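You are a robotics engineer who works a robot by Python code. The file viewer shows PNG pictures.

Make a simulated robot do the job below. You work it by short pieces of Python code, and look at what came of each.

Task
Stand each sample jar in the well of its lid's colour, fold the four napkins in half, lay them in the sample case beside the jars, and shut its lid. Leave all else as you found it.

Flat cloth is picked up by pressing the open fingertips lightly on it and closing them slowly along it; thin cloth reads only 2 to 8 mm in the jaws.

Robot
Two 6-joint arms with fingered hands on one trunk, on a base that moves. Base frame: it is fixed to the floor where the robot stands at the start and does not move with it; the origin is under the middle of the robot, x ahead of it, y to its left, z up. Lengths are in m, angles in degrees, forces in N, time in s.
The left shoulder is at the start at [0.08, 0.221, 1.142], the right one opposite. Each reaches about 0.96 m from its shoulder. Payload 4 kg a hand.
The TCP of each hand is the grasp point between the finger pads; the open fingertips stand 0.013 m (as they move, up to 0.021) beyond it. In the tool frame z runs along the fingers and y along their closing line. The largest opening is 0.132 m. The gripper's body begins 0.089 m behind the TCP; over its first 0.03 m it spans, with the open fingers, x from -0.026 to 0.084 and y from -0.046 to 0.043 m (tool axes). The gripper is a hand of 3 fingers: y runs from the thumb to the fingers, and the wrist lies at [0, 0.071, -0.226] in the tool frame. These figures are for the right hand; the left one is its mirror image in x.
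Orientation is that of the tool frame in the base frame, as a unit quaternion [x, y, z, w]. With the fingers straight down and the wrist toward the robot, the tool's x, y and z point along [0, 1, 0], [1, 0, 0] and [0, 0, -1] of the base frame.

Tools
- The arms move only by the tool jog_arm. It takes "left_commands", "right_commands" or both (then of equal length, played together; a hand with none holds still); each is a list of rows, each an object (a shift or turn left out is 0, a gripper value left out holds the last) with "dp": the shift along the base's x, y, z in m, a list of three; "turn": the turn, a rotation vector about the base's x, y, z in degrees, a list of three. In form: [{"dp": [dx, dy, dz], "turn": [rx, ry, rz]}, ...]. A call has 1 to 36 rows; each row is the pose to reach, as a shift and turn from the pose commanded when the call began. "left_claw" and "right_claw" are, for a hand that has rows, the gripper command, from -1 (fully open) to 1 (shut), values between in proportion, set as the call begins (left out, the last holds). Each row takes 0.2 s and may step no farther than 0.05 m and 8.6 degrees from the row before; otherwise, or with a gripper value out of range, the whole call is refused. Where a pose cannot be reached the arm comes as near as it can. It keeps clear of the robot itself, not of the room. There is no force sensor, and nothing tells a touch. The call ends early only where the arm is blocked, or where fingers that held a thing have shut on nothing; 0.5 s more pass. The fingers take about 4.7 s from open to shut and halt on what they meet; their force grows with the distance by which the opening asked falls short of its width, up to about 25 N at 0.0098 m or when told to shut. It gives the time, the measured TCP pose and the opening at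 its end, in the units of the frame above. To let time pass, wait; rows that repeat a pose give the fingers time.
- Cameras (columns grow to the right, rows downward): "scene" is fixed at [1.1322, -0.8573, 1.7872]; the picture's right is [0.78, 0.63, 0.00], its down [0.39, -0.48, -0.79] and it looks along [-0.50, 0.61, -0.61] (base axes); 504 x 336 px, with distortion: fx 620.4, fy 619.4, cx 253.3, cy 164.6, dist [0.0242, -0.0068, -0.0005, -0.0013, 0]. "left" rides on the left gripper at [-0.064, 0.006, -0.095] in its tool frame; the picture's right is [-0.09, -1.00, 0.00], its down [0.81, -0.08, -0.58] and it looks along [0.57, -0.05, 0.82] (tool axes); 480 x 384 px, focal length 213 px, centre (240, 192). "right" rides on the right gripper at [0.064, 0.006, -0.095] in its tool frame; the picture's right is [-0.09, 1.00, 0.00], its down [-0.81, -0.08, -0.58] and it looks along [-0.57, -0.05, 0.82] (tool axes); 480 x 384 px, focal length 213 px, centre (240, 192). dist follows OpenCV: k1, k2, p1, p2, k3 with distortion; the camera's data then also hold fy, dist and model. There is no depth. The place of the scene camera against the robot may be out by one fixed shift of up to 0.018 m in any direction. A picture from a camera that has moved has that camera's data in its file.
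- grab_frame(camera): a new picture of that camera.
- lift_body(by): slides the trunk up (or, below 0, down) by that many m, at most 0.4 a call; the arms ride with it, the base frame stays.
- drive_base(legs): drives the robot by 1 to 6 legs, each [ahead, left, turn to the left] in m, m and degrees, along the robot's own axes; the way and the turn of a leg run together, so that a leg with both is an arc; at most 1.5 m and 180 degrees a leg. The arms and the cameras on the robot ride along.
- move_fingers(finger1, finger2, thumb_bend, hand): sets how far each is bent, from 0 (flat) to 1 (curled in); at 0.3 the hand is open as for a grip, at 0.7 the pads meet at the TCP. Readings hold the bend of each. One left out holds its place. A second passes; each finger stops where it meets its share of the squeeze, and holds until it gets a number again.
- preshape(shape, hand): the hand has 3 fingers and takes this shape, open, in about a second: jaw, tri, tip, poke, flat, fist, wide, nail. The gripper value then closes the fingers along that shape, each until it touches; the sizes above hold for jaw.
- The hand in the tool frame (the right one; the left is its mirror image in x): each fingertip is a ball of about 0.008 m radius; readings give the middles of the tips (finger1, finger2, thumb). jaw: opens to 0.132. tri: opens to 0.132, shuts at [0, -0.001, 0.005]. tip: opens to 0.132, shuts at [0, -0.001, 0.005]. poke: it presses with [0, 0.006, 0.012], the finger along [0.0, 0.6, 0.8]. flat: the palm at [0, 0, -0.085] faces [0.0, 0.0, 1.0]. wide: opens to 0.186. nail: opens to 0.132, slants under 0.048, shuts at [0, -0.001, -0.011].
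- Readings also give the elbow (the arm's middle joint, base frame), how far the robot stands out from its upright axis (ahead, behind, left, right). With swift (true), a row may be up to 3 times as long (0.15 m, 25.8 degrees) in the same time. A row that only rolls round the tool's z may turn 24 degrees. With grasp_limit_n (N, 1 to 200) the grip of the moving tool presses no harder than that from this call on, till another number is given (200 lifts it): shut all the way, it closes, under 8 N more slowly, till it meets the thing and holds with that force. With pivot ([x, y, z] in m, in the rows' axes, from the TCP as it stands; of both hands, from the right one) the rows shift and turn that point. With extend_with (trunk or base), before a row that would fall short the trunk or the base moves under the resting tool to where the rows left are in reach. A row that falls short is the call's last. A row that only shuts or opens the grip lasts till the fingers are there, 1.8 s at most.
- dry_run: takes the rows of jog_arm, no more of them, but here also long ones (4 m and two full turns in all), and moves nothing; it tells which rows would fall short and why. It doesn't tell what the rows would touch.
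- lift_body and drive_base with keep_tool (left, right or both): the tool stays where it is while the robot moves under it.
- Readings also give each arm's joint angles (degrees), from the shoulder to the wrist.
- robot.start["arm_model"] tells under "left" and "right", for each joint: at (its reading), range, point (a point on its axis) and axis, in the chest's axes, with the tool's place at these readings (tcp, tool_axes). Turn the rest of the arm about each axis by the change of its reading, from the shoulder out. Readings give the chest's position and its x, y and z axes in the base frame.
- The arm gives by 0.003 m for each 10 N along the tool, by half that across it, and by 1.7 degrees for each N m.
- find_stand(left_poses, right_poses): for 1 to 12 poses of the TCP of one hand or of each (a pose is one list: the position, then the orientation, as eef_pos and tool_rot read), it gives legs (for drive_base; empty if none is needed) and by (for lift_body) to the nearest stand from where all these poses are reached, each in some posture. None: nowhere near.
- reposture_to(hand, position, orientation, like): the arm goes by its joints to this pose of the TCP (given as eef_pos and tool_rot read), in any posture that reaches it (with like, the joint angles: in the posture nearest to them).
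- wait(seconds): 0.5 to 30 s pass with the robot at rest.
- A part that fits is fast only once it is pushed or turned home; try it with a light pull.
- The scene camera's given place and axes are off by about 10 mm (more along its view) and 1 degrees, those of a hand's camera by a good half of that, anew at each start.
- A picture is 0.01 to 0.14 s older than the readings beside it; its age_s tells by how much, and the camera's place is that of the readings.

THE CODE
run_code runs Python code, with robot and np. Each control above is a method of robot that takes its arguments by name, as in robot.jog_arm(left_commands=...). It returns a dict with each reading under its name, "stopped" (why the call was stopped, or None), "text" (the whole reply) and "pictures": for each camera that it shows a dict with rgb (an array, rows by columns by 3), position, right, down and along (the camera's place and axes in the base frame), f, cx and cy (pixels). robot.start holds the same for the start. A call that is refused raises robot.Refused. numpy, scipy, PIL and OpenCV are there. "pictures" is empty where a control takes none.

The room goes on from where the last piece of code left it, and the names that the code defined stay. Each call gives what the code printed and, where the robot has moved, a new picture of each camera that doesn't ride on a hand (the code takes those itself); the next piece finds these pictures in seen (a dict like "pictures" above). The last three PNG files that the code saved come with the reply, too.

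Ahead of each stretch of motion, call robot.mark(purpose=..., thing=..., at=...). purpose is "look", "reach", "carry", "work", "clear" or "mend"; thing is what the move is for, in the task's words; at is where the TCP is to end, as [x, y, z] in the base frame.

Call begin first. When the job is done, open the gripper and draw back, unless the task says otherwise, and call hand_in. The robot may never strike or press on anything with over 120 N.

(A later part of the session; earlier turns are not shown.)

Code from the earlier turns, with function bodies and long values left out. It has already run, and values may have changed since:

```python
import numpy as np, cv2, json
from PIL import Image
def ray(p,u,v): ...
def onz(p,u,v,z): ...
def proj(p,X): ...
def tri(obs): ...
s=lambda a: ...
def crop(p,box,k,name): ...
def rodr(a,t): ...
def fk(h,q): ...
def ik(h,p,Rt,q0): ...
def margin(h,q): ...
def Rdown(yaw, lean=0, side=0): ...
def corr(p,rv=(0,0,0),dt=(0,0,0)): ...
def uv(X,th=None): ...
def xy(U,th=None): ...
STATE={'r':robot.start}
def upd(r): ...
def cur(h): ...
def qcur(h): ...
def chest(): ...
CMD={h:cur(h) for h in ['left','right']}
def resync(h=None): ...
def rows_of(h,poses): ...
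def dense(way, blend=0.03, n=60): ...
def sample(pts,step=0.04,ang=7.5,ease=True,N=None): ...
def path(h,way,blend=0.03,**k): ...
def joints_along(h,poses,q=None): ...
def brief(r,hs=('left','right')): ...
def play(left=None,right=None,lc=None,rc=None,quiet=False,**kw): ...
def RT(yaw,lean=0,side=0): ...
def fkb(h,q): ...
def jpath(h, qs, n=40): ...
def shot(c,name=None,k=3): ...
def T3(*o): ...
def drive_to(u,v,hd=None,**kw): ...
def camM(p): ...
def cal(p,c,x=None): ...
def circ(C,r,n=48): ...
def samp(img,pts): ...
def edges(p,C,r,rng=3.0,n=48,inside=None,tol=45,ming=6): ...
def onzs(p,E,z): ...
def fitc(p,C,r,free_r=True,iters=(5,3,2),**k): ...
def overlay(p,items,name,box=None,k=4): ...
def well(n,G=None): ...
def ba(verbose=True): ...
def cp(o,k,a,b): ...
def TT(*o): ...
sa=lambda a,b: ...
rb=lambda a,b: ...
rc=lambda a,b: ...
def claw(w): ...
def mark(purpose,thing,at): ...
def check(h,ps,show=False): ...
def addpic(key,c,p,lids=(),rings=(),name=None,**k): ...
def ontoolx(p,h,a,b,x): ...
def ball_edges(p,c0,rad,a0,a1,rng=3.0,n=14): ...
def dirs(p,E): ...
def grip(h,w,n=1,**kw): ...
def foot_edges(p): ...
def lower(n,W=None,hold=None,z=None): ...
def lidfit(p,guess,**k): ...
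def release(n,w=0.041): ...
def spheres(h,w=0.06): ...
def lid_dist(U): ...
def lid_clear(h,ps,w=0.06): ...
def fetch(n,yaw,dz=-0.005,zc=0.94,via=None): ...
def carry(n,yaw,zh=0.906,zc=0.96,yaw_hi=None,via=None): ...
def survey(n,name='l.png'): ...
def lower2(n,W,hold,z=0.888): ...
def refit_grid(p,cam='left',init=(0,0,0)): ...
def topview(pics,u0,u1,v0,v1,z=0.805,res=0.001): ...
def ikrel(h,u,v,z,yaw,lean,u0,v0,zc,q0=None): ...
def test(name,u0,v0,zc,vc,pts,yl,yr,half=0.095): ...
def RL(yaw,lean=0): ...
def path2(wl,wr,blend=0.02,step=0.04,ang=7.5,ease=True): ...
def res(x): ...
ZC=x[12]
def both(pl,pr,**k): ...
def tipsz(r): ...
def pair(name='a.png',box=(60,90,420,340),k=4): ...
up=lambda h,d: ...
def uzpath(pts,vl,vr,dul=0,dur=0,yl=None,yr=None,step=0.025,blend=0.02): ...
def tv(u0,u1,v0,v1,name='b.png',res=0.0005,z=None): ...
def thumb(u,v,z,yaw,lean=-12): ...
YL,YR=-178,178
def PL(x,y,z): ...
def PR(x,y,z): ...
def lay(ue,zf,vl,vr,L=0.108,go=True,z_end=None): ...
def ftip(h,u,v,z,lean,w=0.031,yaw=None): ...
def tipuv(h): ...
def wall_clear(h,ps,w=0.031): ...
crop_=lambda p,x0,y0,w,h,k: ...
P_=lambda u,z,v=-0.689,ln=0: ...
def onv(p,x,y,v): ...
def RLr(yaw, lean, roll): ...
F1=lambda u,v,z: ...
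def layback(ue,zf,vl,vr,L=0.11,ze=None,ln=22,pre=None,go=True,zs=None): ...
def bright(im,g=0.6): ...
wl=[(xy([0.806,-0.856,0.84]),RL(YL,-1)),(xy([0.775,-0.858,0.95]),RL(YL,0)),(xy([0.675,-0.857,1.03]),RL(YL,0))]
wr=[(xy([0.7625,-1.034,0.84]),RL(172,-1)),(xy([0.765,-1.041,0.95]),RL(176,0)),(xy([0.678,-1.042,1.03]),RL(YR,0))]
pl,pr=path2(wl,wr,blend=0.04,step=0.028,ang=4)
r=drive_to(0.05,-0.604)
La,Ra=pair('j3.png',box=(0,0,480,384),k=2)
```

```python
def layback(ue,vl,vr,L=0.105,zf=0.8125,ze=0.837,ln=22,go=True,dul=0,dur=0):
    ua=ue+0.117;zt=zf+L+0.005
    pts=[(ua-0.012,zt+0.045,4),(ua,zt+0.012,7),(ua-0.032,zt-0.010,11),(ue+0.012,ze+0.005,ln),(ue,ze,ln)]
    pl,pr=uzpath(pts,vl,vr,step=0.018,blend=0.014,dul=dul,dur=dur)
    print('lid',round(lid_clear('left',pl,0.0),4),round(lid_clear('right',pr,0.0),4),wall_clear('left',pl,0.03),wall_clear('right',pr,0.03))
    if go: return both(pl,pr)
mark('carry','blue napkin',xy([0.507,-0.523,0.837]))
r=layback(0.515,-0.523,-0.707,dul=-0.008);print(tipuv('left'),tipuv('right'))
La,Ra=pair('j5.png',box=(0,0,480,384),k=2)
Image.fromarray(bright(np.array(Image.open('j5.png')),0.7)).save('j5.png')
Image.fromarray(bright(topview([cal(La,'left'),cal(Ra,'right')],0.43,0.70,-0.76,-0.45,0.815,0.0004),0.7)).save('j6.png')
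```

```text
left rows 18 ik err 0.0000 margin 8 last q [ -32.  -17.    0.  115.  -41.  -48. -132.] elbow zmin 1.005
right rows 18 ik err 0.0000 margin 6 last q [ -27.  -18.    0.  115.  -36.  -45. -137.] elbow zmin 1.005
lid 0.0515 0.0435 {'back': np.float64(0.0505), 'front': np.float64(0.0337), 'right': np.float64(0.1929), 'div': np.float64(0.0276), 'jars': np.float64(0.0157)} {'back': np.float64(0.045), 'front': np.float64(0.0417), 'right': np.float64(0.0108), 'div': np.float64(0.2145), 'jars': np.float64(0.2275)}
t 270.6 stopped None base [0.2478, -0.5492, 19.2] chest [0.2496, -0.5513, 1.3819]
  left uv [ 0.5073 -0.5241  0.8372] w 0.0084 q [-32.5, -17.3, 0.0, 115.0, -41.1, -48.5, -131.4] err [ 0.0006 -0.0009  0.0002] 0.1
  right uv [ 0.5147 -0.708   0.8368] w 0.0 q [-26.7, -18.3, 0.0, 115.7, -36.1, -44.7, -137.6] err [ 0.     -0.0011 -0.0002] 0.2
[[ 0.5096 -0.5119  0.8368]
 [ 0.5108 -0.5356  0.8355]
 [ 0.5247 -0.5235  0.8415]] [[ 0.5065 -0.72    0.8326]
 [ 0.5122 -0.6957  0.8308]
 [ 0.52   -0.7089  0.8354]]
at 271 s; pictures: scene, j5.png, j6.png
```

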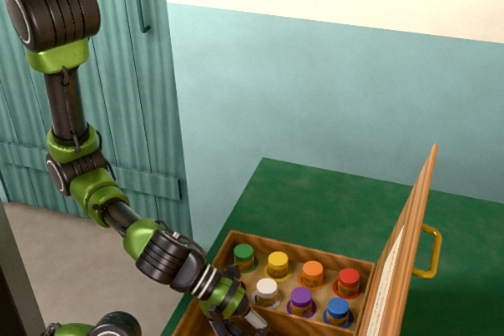

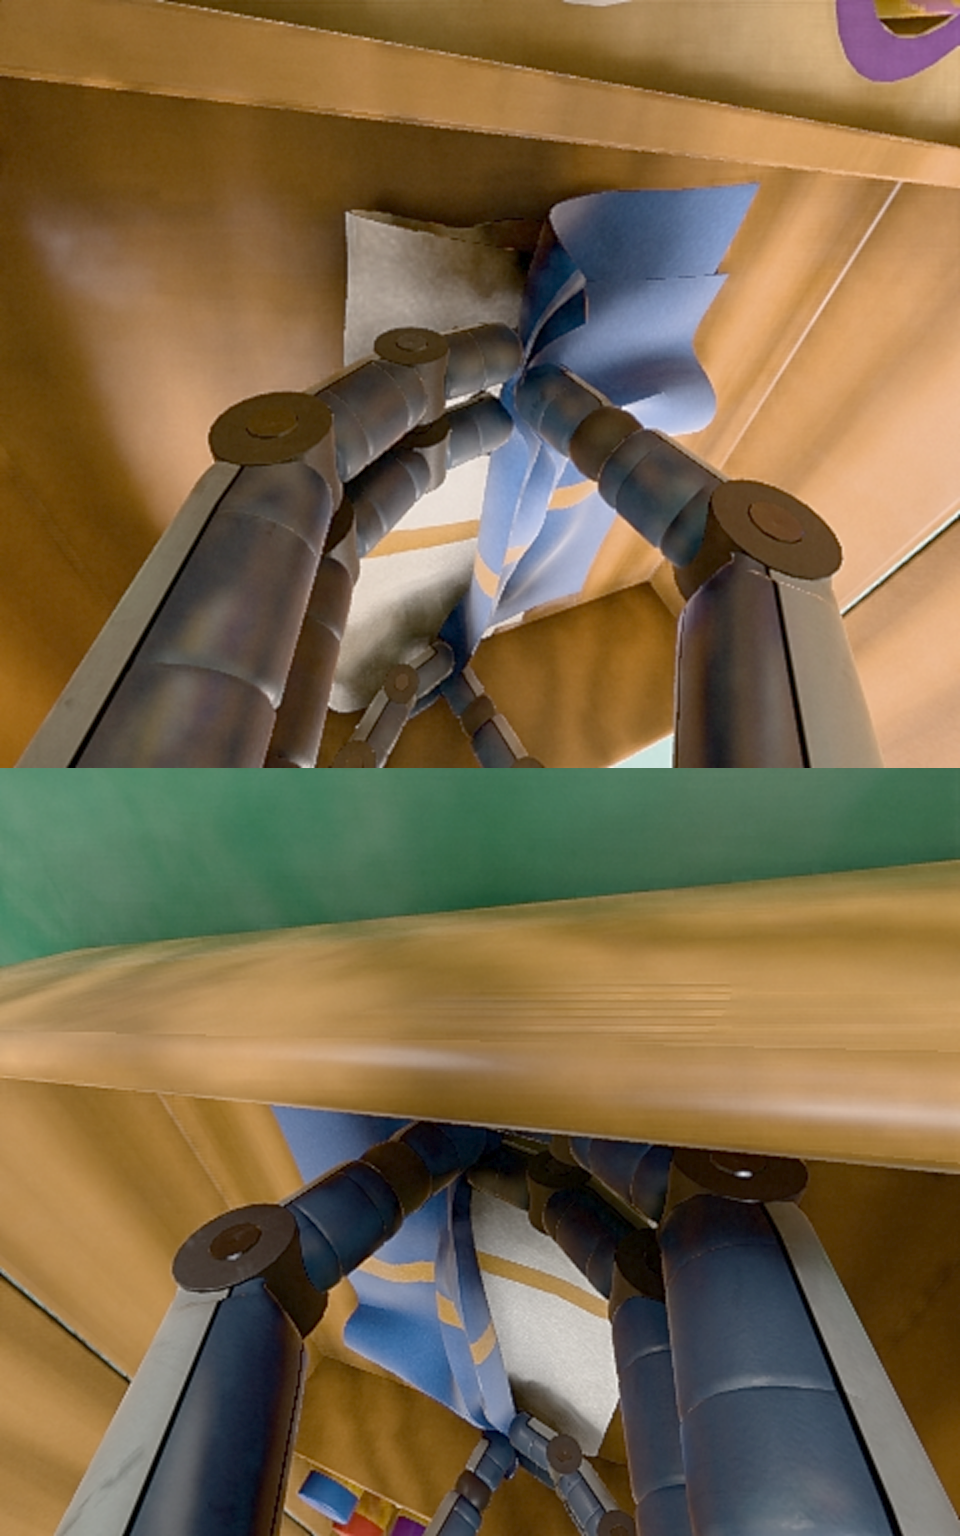

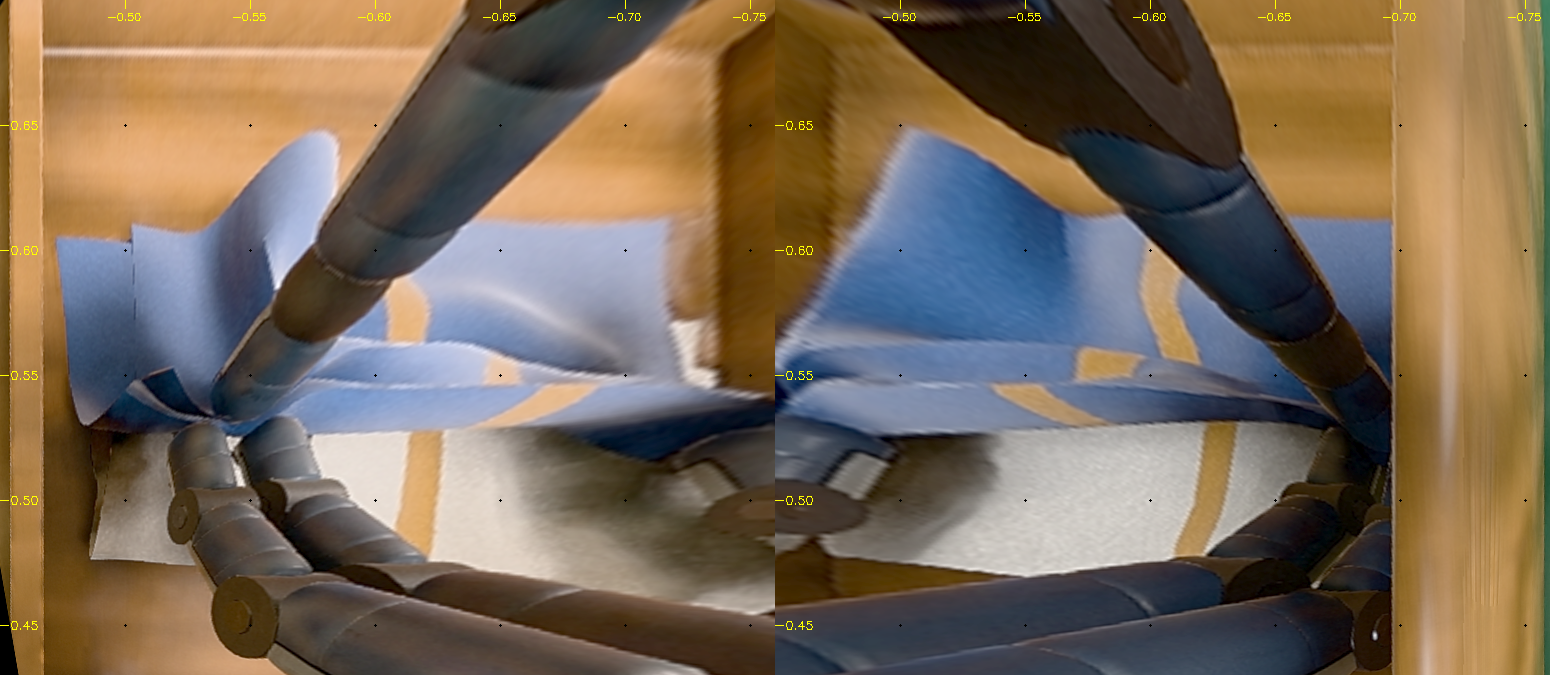

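```python
mark('clear','blue napkin',xy([0.53,-0.52,0.89]))
r=both([CMD['left']],[CMD['right']],lc=claw(0.034),rc=claw(0.034),quiet=True);print(r['stopped'],tipuv('left'),tipuv('right'))
pl,pr=uzpath([(0.508,0.858,20),(0.53,0.895,8)],[-0.523,-0.517],[-0.706,-0.690],step=0.02,blend=0.01)
r=both(pl,pr)
La,Ra=pair('j7.png',box=(0,0,480,384),k=2)
Image.fromarray(bright(np.array(Image.open('j7.png')),0.7)).save('j7.png')
Image.fromarray(bright(topview([cal(La,'left'),cal(Ra,'right')],0.43,0.70,-0.76,-0.45,0.815,0.0004),0.7)).save('j8.png')
```

```text
None [[ 0.484  -0.5119  0.822 ]
 [ 0.4856 -0.5365  0.8226]
 [ 0.5331 -0.5219  0.8425]] [[ 0.4928 -0.7194  0.8224]
 [ 0.4941 -0.6956  0.8231]
 [ 0.5395 -0.7093  0.8429]]
left rows 5 ik err 0.0000 margin 18 last q [ -24.   -6.    0.  119.  -20.  -70. -154.] elbow zmin 1.005
right rows 5 ik err 0.0000 margin 18 last q [ -24.   -5.    0.  119.  -20.  -70. -154.] elbow zmin 1.005
t 273.9 stopped None base [0.2478, -0.5492, 19.2] chest [0.2503, -0.5511, 1.3819]
  left uv [ 0.5304 -0.517   0.8948] w 0.035 q [-24.8, -5.8, 0.0, 119.7, -20.6, -70.4, -153.8] err [ 0.0004  0.0001 -0.0002] 0.2
  right uv [ 0.5305 -0.6905  0.8943] w 0.0344 q [-24.5, -5.9, 0.0, 119.8, -20.5, -70.2, -154.1] err [ 0.0007 -0.0003 -0.0007] 0.1
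at 274 s; pictures: scene, j7.png, j8.png
```

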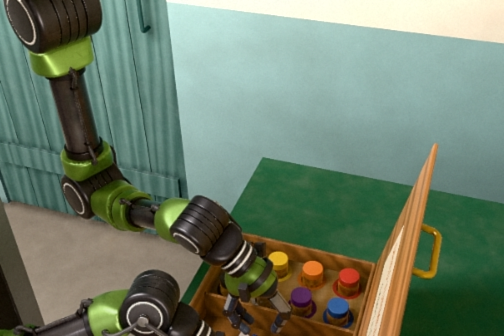

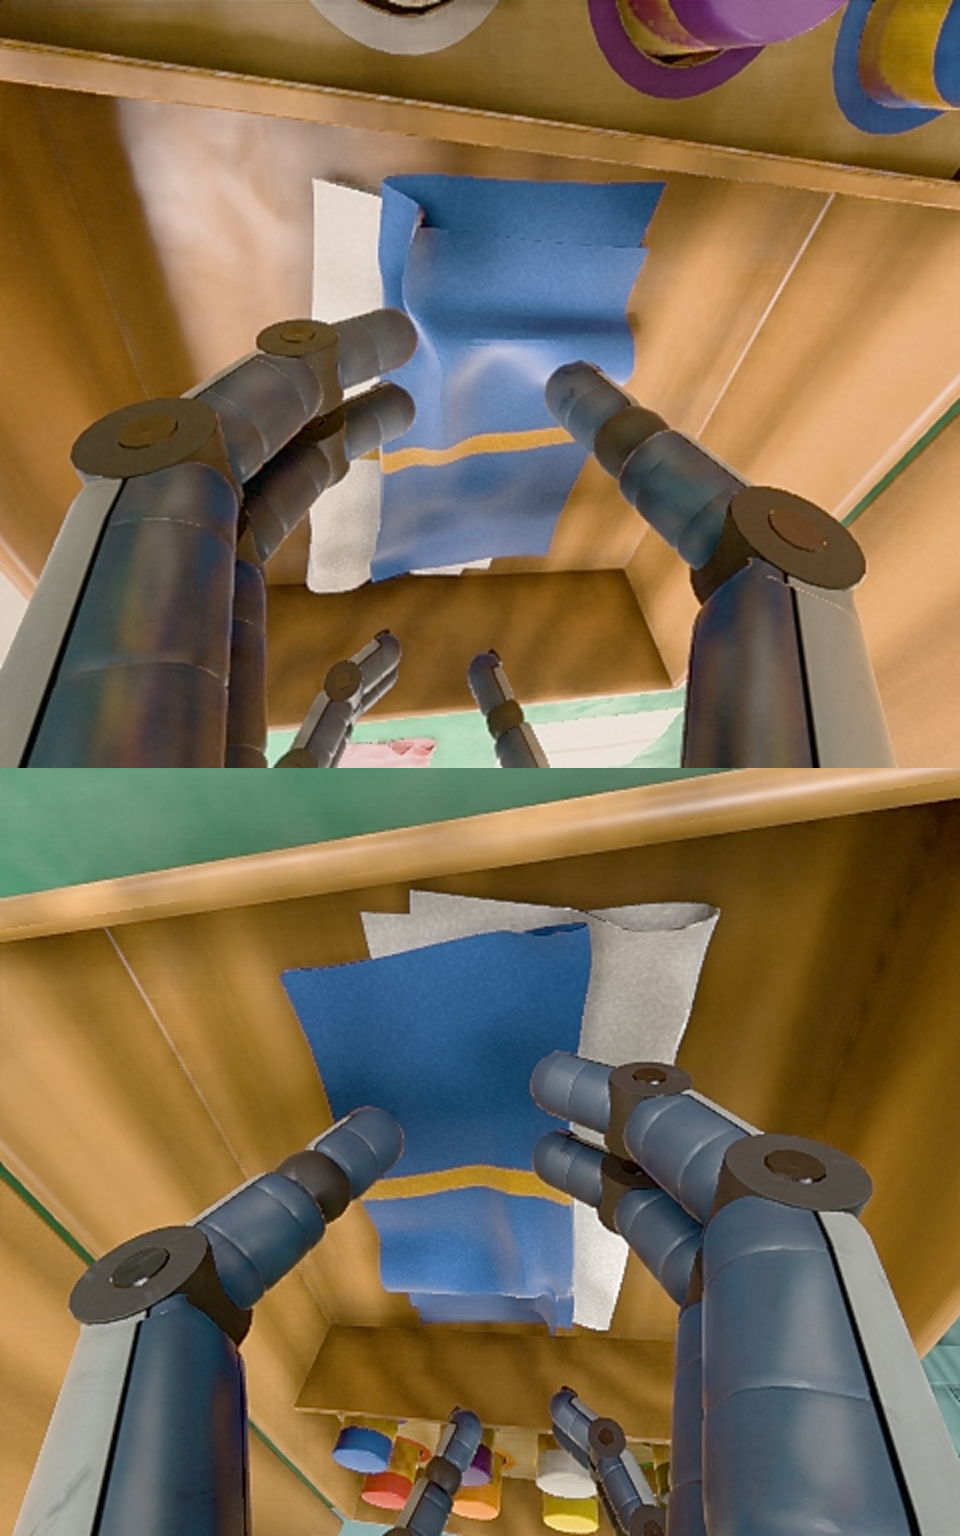

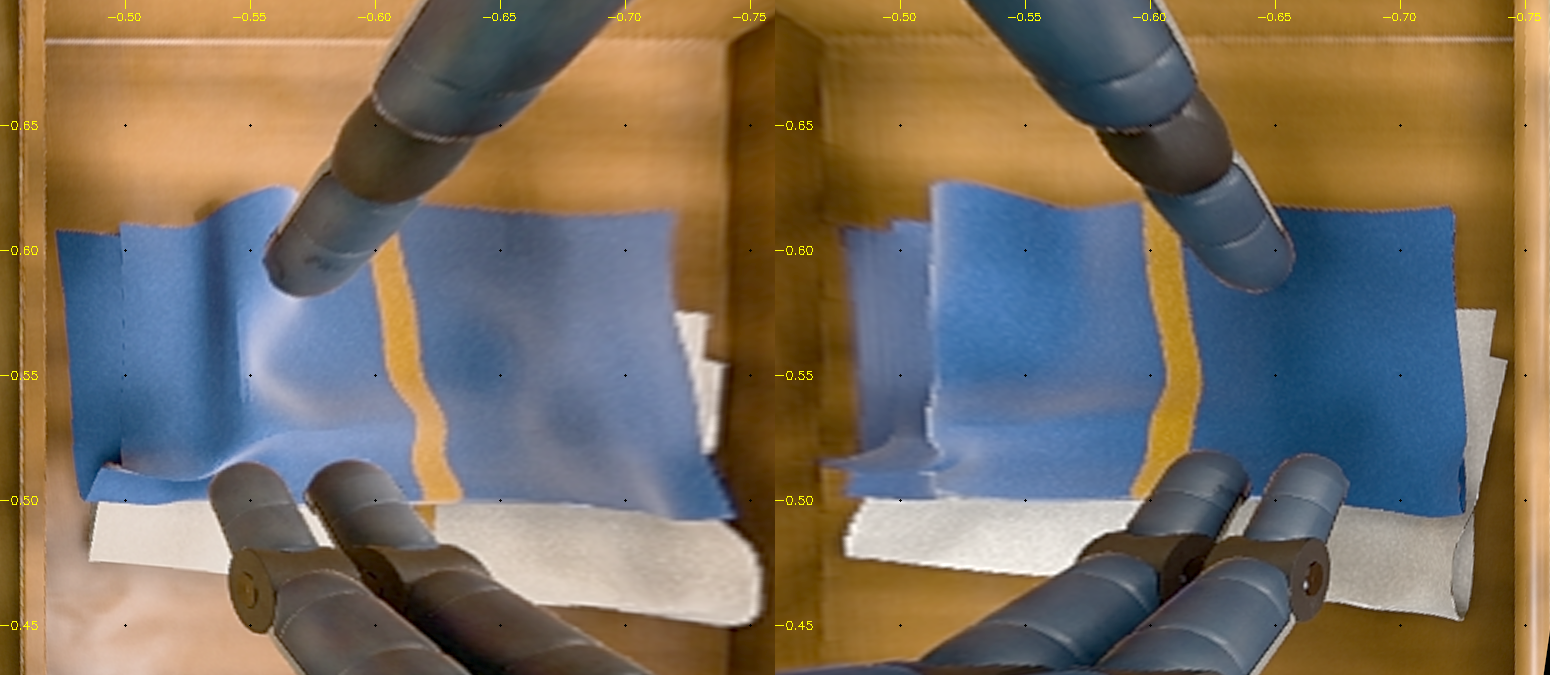

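```python
mark('work','blue napkin',xy([0.58,-0.502,0.8315]))
Lq=lambda u,v,z,ln=0:(xy([u,v,z]),RL(YL,ln))
wl=[Lq(0.575,-0.563,0.86),Lq(0.578,-0.563,0.8325),Lq(0.578,-0.503,0.8312),Lq(0.57,-0.508,0.865),Lq(0.555,-0.516,0.90)]
pl=path('left',wl,blend=0.008,step=0.014,ang=4)
pr=path('right',[(xy([0.54,-0.712,0.945]),RL(YR,0))],step=0.02)
check('left',pl);check('right',pr);print(wall_clear('left',pl,0.035))
r=both(pl,pr)
La,Ra=pair('j9.png',box=(0,0,480,384),k=2)
Image.fromarray(bright(np.array(Image.open('j9.png')),0.7)).save('j9.png')
Image.fromarray(bright(topview([cal(La,'left'),cal(Ra,'right')],0.43,0.70,-0.76,-0.45,0.815,0.0004),0.7)).save('k1.png')
```

```text
left rows 18 ik err 0.0000 margin 13 last q [ -21.    3.    0.  113.  -15.  -79. -159.] elbow zmin 1.005
right rows 5 ik err 0.0000 margin 9 last q [ -19.    3.    0.  122.  -13.  -86. -163.] elbow zmin 1.005
{'back': np.float64(0.0466), 'front': np.float64(0.0777), 'right': np.float64(0.1536), 'div': np.float64(0.0179), 'jars': np.float64(0.0187)}
t 277.9 stopped None base [0.2478, -0.5492, 19.2] chest [0.2508, -0.5509, 1.3819]
  left uv [ 0.5551 -0.5159  0.8999] w 0.035 q [-21.2, 2.5, 0.0, 113.7, -15.2, -78.9, -158.8] err [ 0.0001  0.0001 -0.0001] 0.3
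  right uv [ 0.5406 -0.713   0.9446] w 0.0344 q [-18.4, 2.3, 0.0, 122.2, -13.0, -86.3, -163.1] err [ 0.0009 -0.0007 -0.0004] 0.2
at 278 s; pictures: scene, j9.png, k1.png
```

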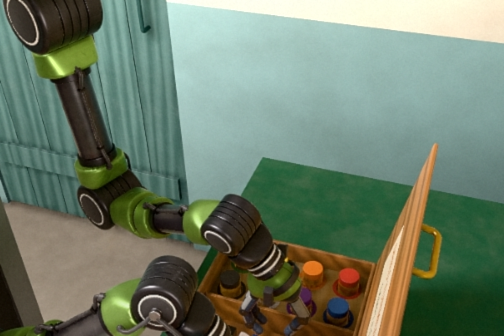

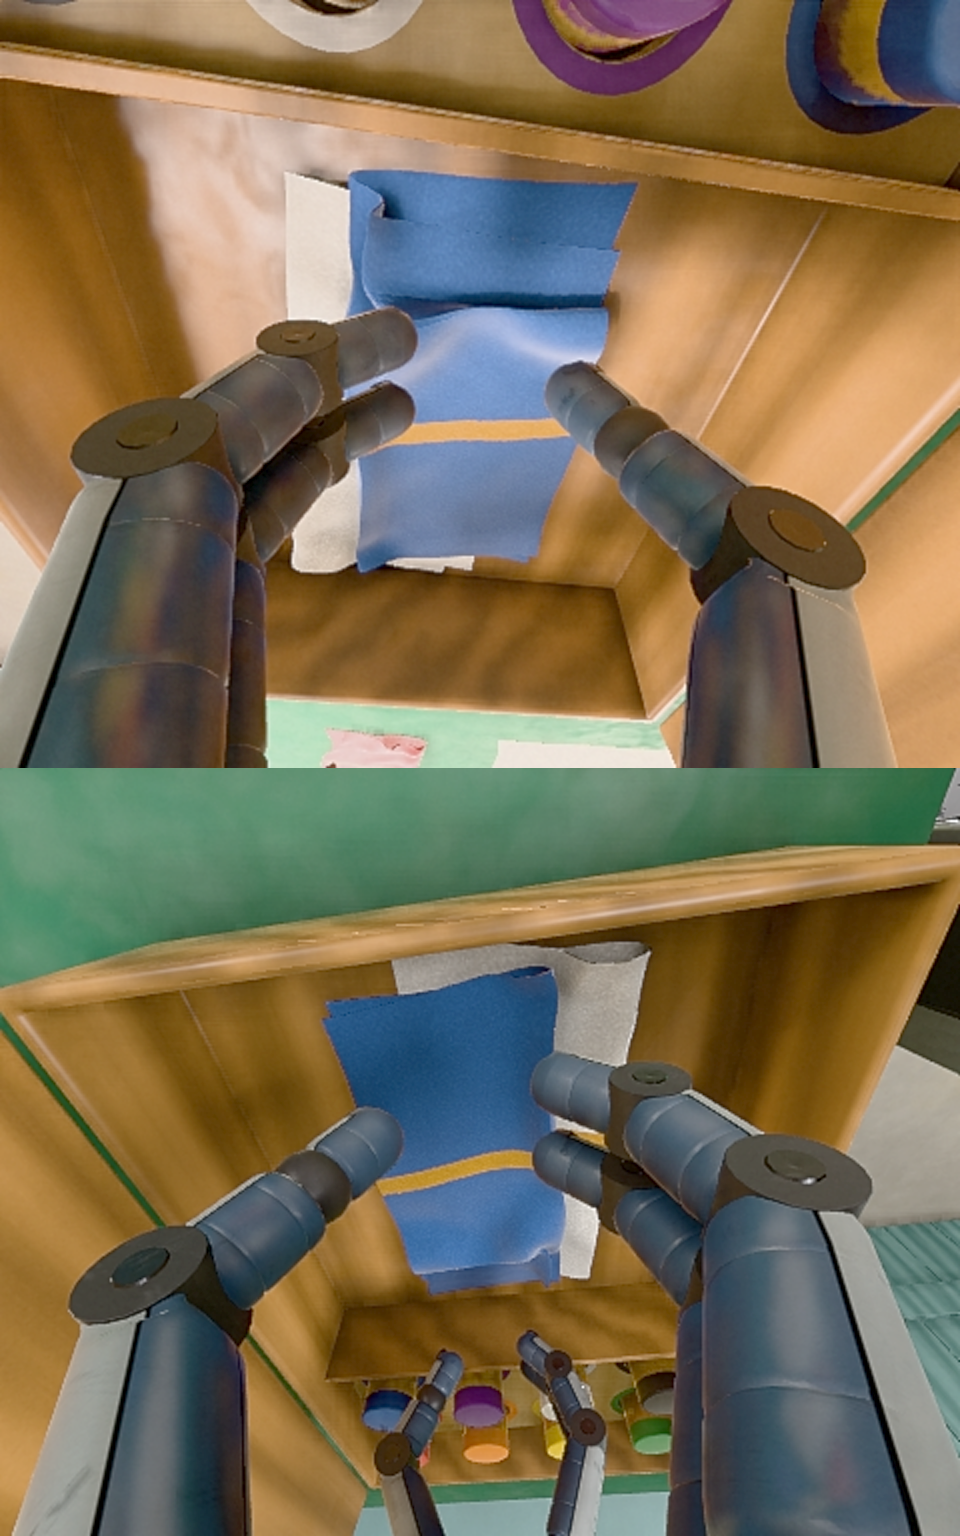

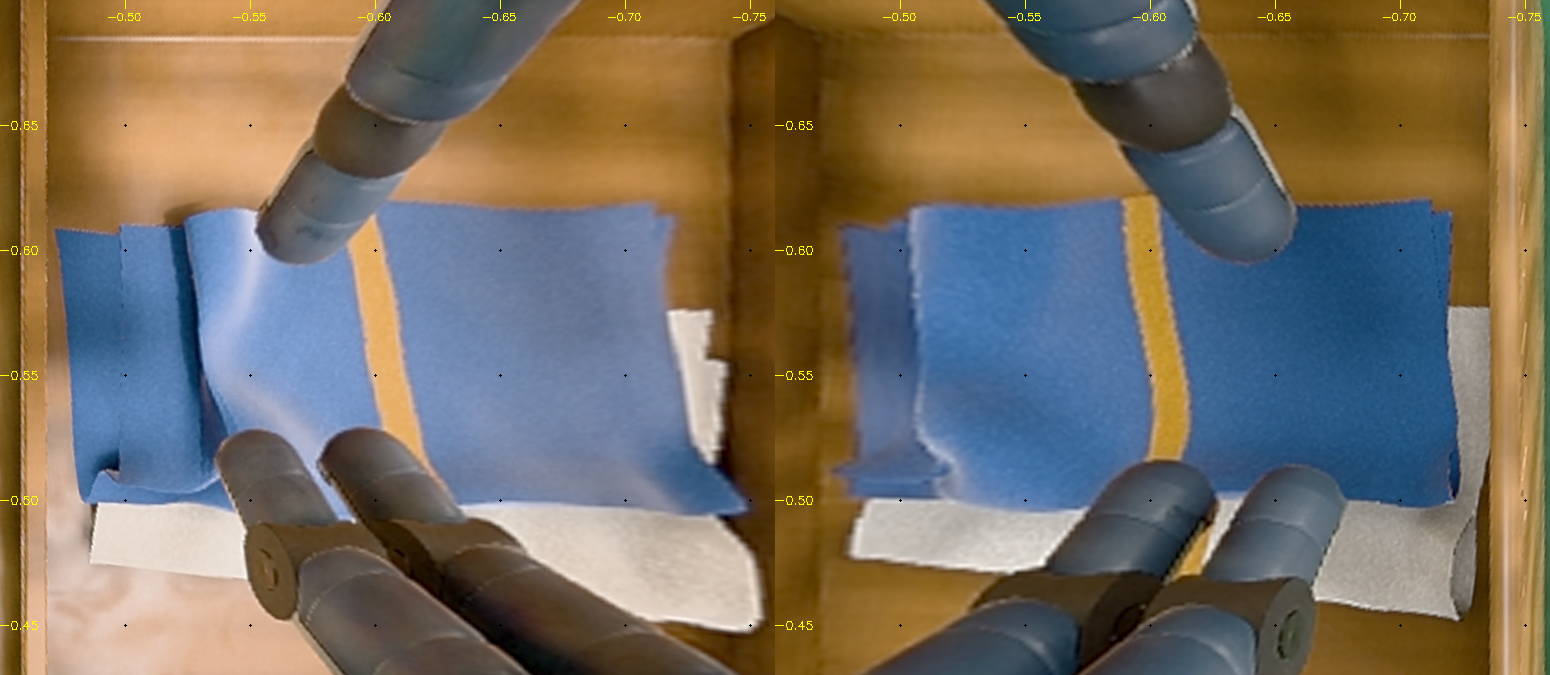

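```python
b0=uv([*STATE['r']['robot x, y, heading'][:2],0]);print(b0)
sv=dict(CMD)
for (u0,v0) in [(0.085,-1.236),(0.11,-1.236),(0.185,-1.165)]:
    du=b0[0]-u0;dv=b0[1]-v0
    print('stand',u0,v0)
    try:
        wl=[(xy([0.785+du,-1.146+dv,0.90]),RL(YL,-1.4)),(xy([0.785+du,-1.146+dv,0.8122]),RL(YL,-1.4))]
        wr=[(xy([0.787+du,-1.326+dv,0.90]),RL(YR,-1.4)),(xy([0.787+du,-1.326+dv,0.8122]),RL(YR,-1.4))]
        pl,pr=path2(wl,wr);check('left',pl);check('right',pr)
    except Exception as e: print(e)
```

```text
[ 0.0503 -0.6004  0.    ]
stand 0.085 -1.236
left rows 9 ik err 0.0000 margin 8 last q [ -13.   32.    0.   57.  -12.  -52. -161.] elbow zmin 1.013
right rows 9 ik err 0.0000 margin 8 last q [ -14.   32.    0.   56.  -13.  -52. -160.] elbow zmin 1.012
stand 0.11 -1.236
left rows 9 ik err 0.0000 margin 8 last q [ -14.   27.    0.   65.  -12.  -55. -161.] elbow zmin 1.012
right rows 9 ik err 0.0000 margin 8 last q [ -14.   28.    0.   64.  -12.  -55. -160.] elbow zmin 1.012
stand 0.185 -1.165
left rows 7 ik err 0.0000 margin 14 last q [ -24.   18.    0.   78.  -18.  -62. -151.] elbow zmin 1.013
right rows 7 ik err 0.0000 margin 2 last q [  -8.   13.    0.   86.   -7.  -61. -169.] elbow zmin 1.011
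at 278 s; pictures: none, as the robot has not moved
```

```python
mark('reach','cream napkin',xy([0.785,-1.146,0.90]))
pl,pr=uzpath([(0.575,0.945,0)],-0.511,-0.691,step=0.03)
r=both(pl,pr,lc=claw(0.042),rc=claw(0.042))
r=drive_to(0.078,-1.236)
La,Ra=pair('k2.png',box=(0,0,480,384),k=2)
Image.fromarray(topview([cal(La,'left'),cal(Ra,'right')],0.38,0.95,-1.42,-1.05,ZC,0.0006)).save('k3.png')
```

```text
left rows 4 ik err 0.0000 margin 10 last q [ -19.    8.    0.  115.  -13.  -85. -162.] elbow zmin 1.011
right rows 4 ik err 0.0000 margin 9 last q [ -20.    8.    0.  115.  -14.  -85. -162.] elbow zmin 1.010
t 279.2 stopped None base [0.2478, -0.5492, 19.2] chest [0.2512, -0.5508, 1.3819]
  left uv [ 0.5753 -0.5108  0.9446] w 0.0422 q [-19.5, 7.7, 0.0, 115.6, -13.9, -85.3, -162.0] err [ 0.0002  0.0003 -0.0004] 0.3
  right uv [ 0.5757 -0.6912  0.9442] w 0.0418 q [-19.8, 7.9, 0.0, 115.2, -13.9, -85.3, -161.6] err [ 0.0007  0.     -0.0008] 0.1
leg [0.027607384599399917, -0.6355897393584079, -0.023939458155659565]
t 282.9 stopped None base [0.482, -1.1425, 19.2] chest [0.486, -1.1397, 1.3819]
  left uv [ 0.6008 -1.1491  0.9447] w 0.0422 q [-19.6, 7.7, 0.0, 115.6, -13.9, -85.3, -162.0] err [0. 0. 0.] 0.0
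  right uv [ 0.5999 -1.3292  0.9448] w 0.0418 q [-19.8, 7.9, 0.0, 115.3, -13.8, -85.3, -161.6] err [0. 0. 0.] 0.0
base uv [ 0.073  -1.2379  0.    ] [[0.945, 0.327, -0.0019], [-0.327, 0.945, -0.0013], [0.0013, 0.0019, 1.0]]
at 283 s; pictures: scene, k2.png, k3.png
```

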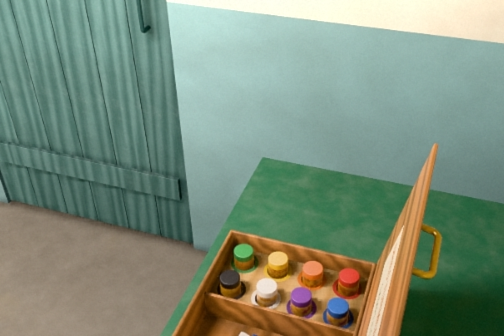

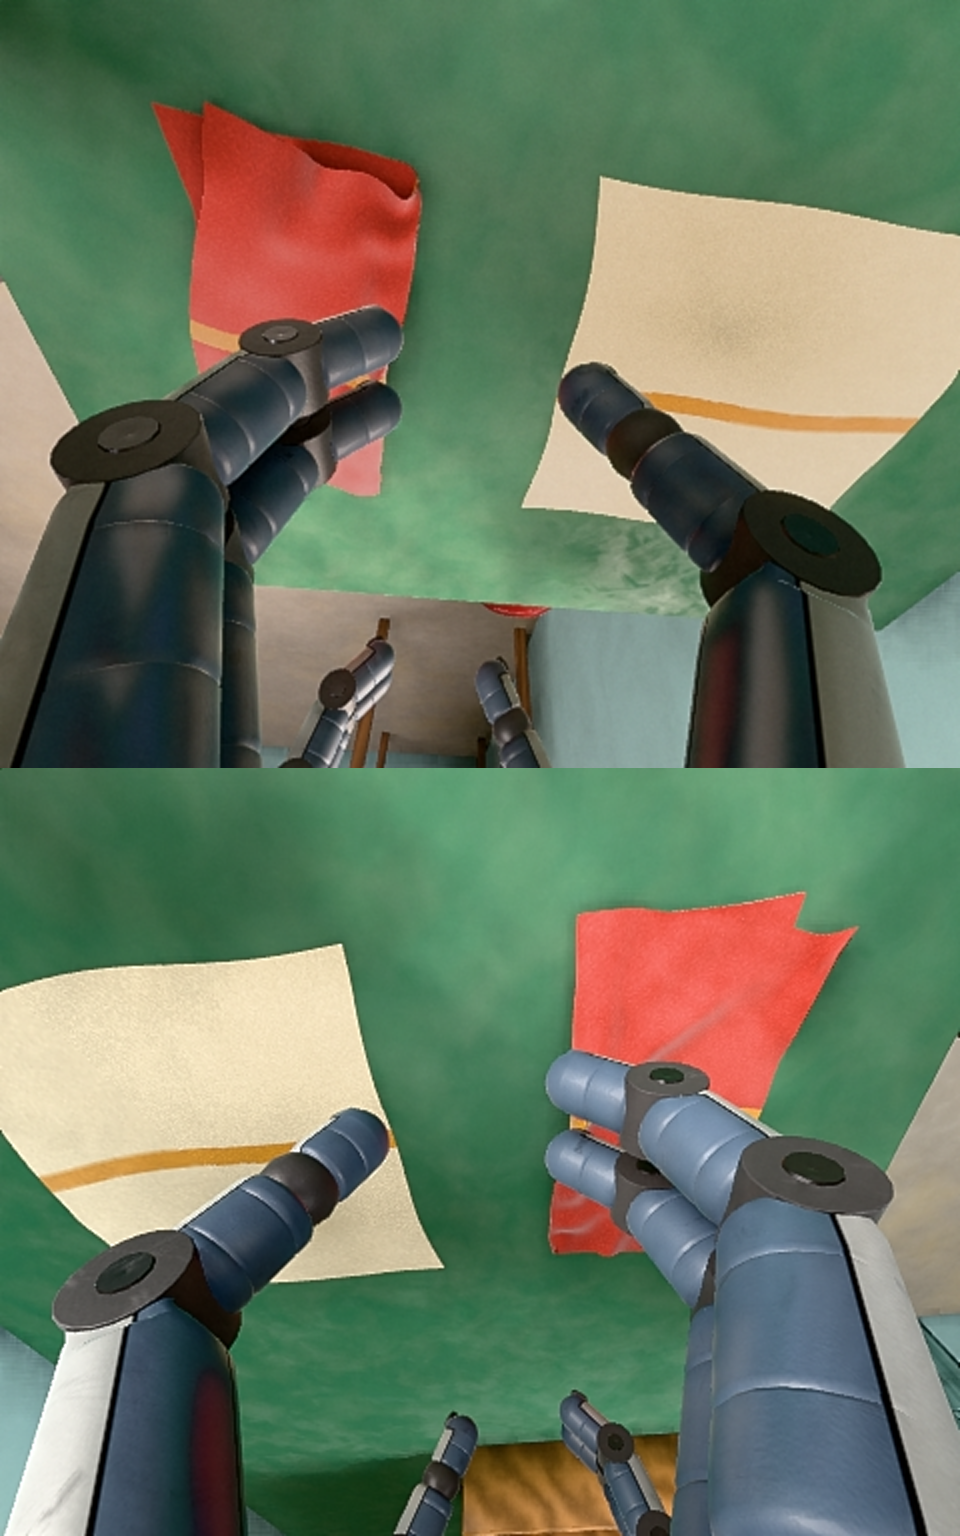

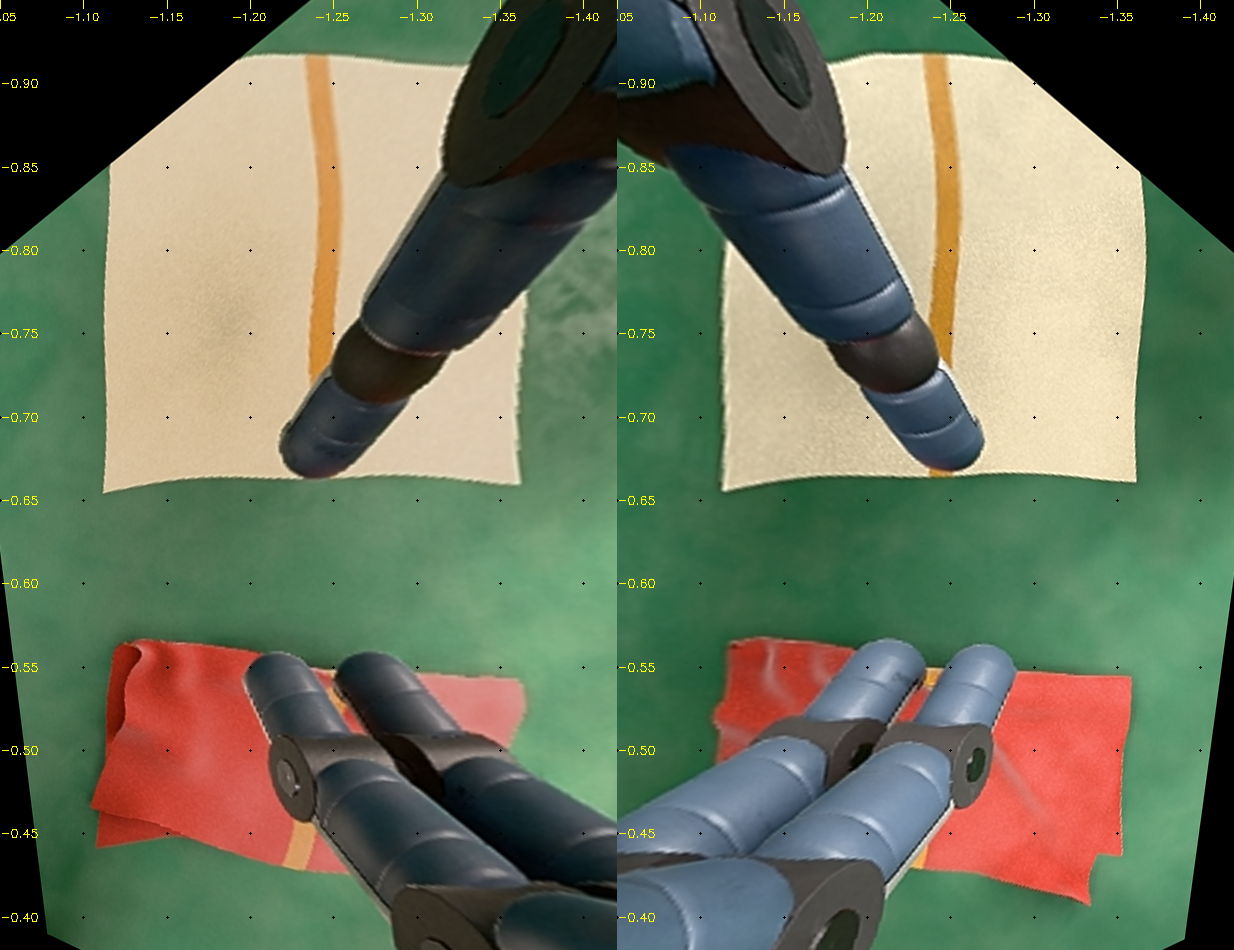

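```python
mark('reach','cream napkin',xy([0.786,-1.149,0.8122]))
pl,pr=uzpath([(0.78,0.875,-1),(0.786,0.835,-1.6),(0.786,0.8122,-1.6)],-1.149,-1.331,step=0.03,blend=0.03,yl=-177,yr=177)
r=both(pl,pr);tipsz(r);print(tipuv('left'),tipuv('right'))
```

```text
left rows 10 ik err 0.0000 margin 10 last q [ -13.   34.    0.   53.  -13.  -51. -159.] elbow zmin 1.019
right rows 10 ik err 0.0000 margin 10 last q [ -13.   35.    0.   52.  -13.  -50. -159.] elbow zmin 1.019
t 285.6 stopped None base [0.4821, -1.1427, 19.2] chest [0.4869, -1.1415, 1.3821]
  left uv [ 0.787  -1.1505  0.8147] w 0.0422 q [-13.3, 33.3, 0.0, 55.3, -13.5, -51.6, -158.7] err [ 0.0014 -0.0011  0.0025] 0.5
  right uv [ 0.7874 -1.3325  0.8153] w 0.0418 q [-13.5, 33.6, 0.0, 54.9, -13.2, -51.1, -159.2] err [ 0.0018 -0.0009  0.0031] 0.8
   left cmd z 0.8122 meas z 0.8147 w 0.0422 bend [0.57, 0.57, 0.57] tips [[-0.0115, 0.0294, 0.0053], [0.0118, 0.029, 0.0048], [-0.0002, -0.0288, 0.0039]]
   right cmd z 0.8122 meas z 0.8153 w 0.0418 bend [0.57, 0.58, 0.57] tips [[0.0118, 0.0286, 0.0046], [-0.0126, 0.0291, 0.005], [0.0005, -0.0284, 0.0035]]
[[ 0.757  -1.1404  0.8101]
 [ 0.7585 -1.1637  0.8104]
 [ 0.8157 -1.1489  0.8102]] [[ 0.7581 -1.3428  0.8112]
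 [ 0.7589 -1.3184  0.8107]
 [ 0.8157 -1.3345  0.8114]]
at 286 s; pictures: scene
```

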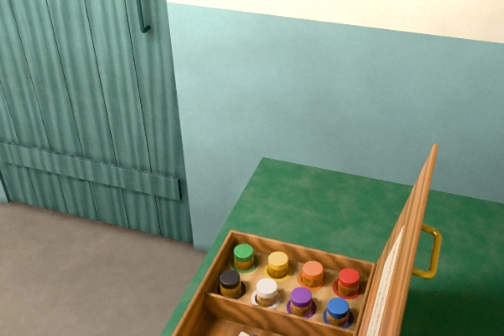

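```python
mark('work','cream napkin',xy([0.786,-1.149,0.8122]))
r=both([CMD['left']],[CMD['right']],lc=1,rc=1,quiet=True);print(r['stopped']);tipsz(r)
La,Ra=pair('k4.png',box=(0,40,480,384),k=2)
Image.fromarray(topview([cal(La,'left'),cal(Ra,'right')],0.62,0.95,-1.41,-1.06,ZC,0.0005)).save('k5.png')
```

```text
None
   left cmd z 0.8122 meas z 0.8133 w 0.0 bend [0.74, 0.74, 0.74] tips [[-0.0129, -0.0027, 0.0037], [0.0125, -0.0034, 0.0035], [0.0, -0.0055, 0.0016]]
   right cmd z 0.8122 meas z 0.8136 w 0.0 bend [0.74, 0.74, 0.75] tips [[0.0122, -0.0026, 0.0043], [-0.0122, -0.0033, 0.0042], [-0.0002, -0.006, 0.0029]]
at 290 s; pictures: scene, k4.png, k5.png
```

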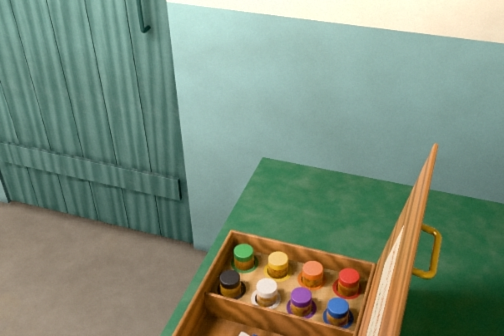

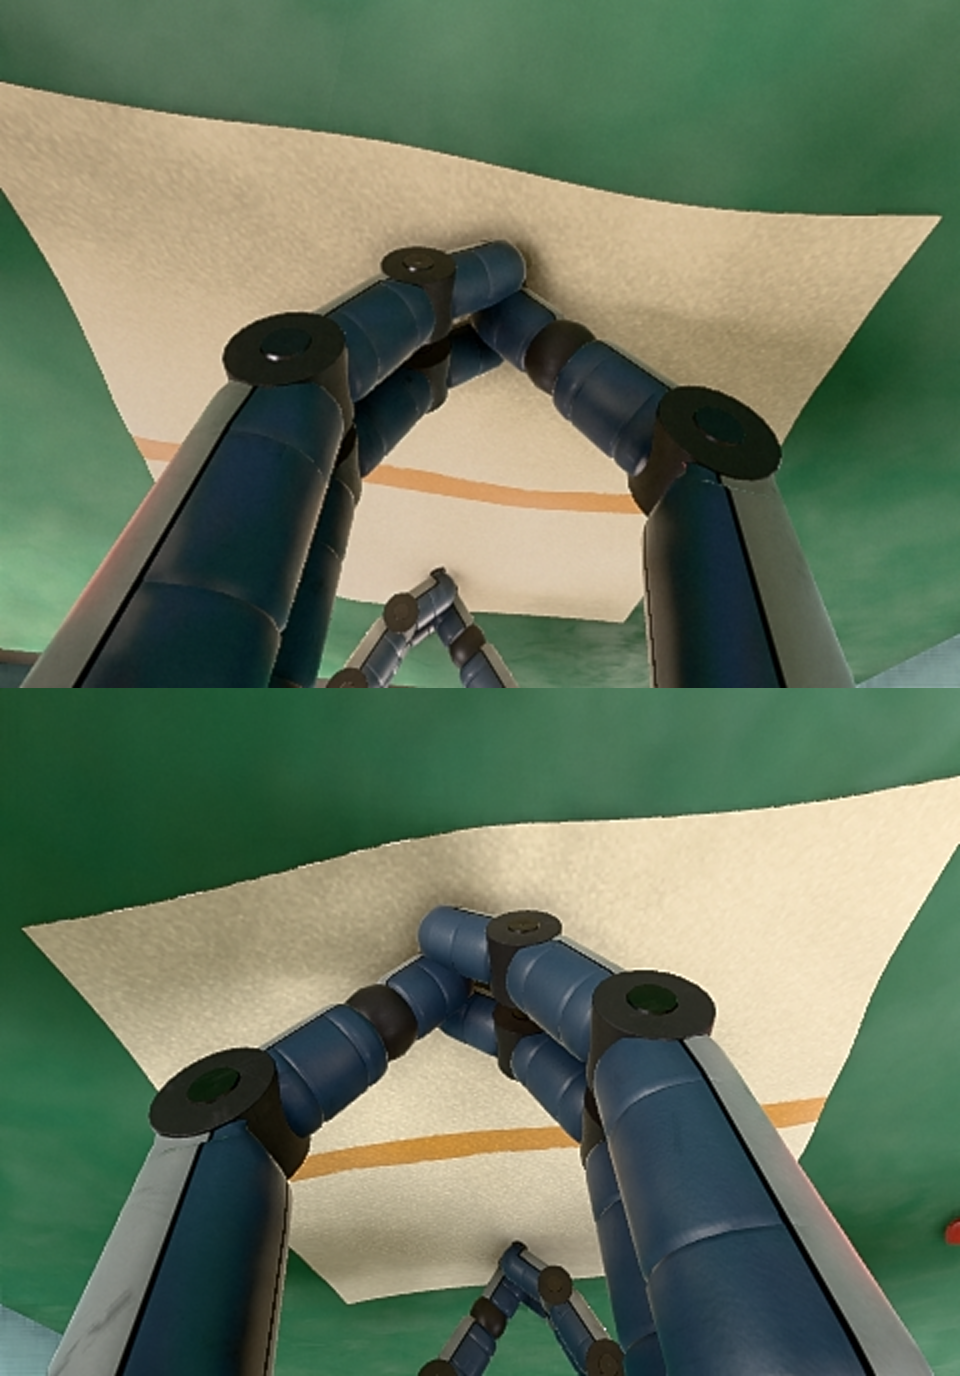

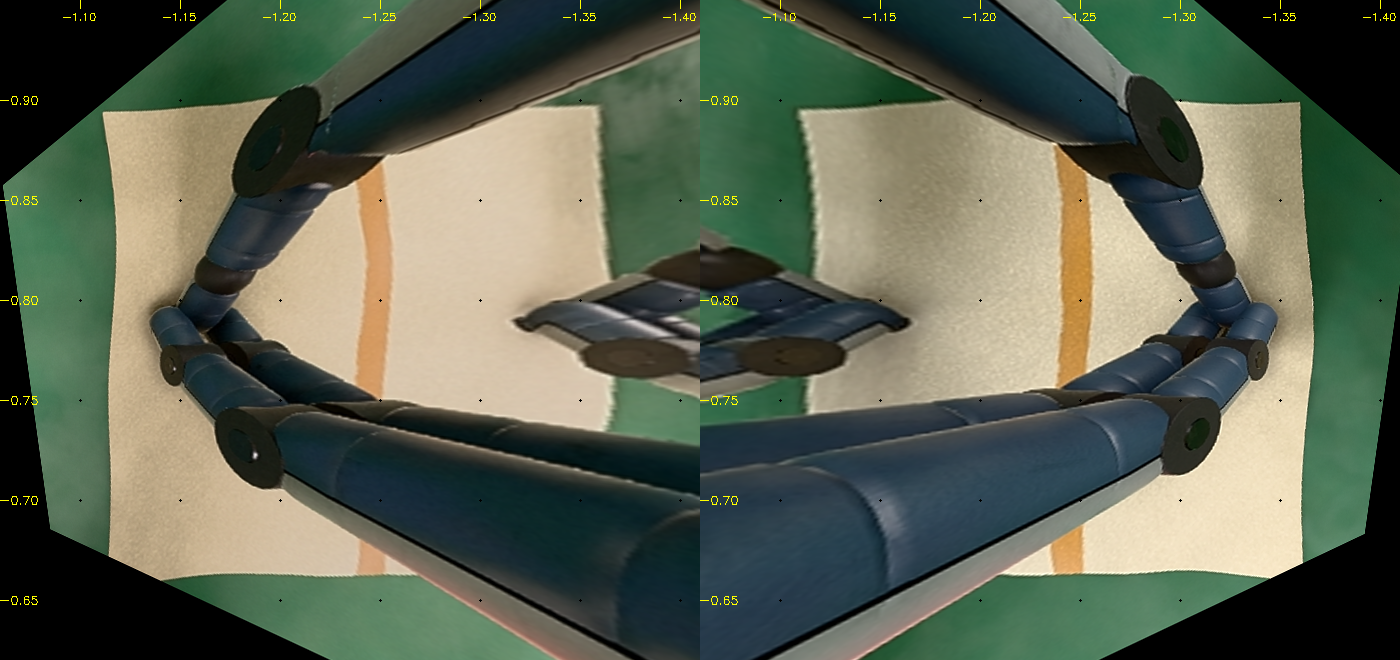

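```python
mark('mend','cream napkin',xy([0.786,-1.149,0.845]))
pl,pr=uzpath([(0.786,0.845,-1.6)],-1.149,-1.331,step=0.011,yl=-177,yr=177)
r=both(pl,pr);tipsz(r)
La,Ra=pair('k6.png',box=(0,40,480,384),k=2)
Image.fromarray(topview([cal(La,'left'),cal(Ra,'right')],0.62,0.95,-1.41,-1.06,ZC,0.0005)).save('k7.png')
```

```text
left rows 5 ik err 0.0000 margin 12 last q [ -13.   33.    0.   60.  -12.  -57. -160.] elbow zmin 1.089
right rows 5 ik err 0.0000 margin 11 last q [ -14.   34.    0.   59.  -12.  -57. -161.] elbow zmin 1.091
t 291.2 stopped None base [0.4822, -1.1427, 19.2] chest [0.4888, -1.1408, 1.3819]
  left uv [ 0.7864 -1.1501  0.8444] w 0.0 q [-13.2, 32.7, 0.0, 61.6, -12.2, -57.6, -160.5] err [ 0.0007 -0.0009 -0.0006] 0.3
  right uv [ 0.7862 -1.332   0.8447] w 0.0 q [-13.5, 33.1, 0.0, 61.0, -11.8, -57.3, -160.9] err [ 0.0005 -0.0009 -0.0003] 0.1
   left cmd z 0.8450 meas z 0.8444 w 0.0 bend [0.73, 0.73, 0.74] tips [[-0.0118, 0.0018, 0.0036], [0.012, 0.0018, 0.0039], [-0.0005, -0.0066, 0.0018]]
   right cmd z 0.8450 meas z 0.8447 w 0.0 bend [0.73, 0.73, 0.69] tips [[0.0121, 0.0019, 0.0038], [-0.0128, 0.0018, 0.0033], [0.0006, -0.0079, 0.0025]]
at 291 s; pictures: scene, k6.png, k7.png
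```

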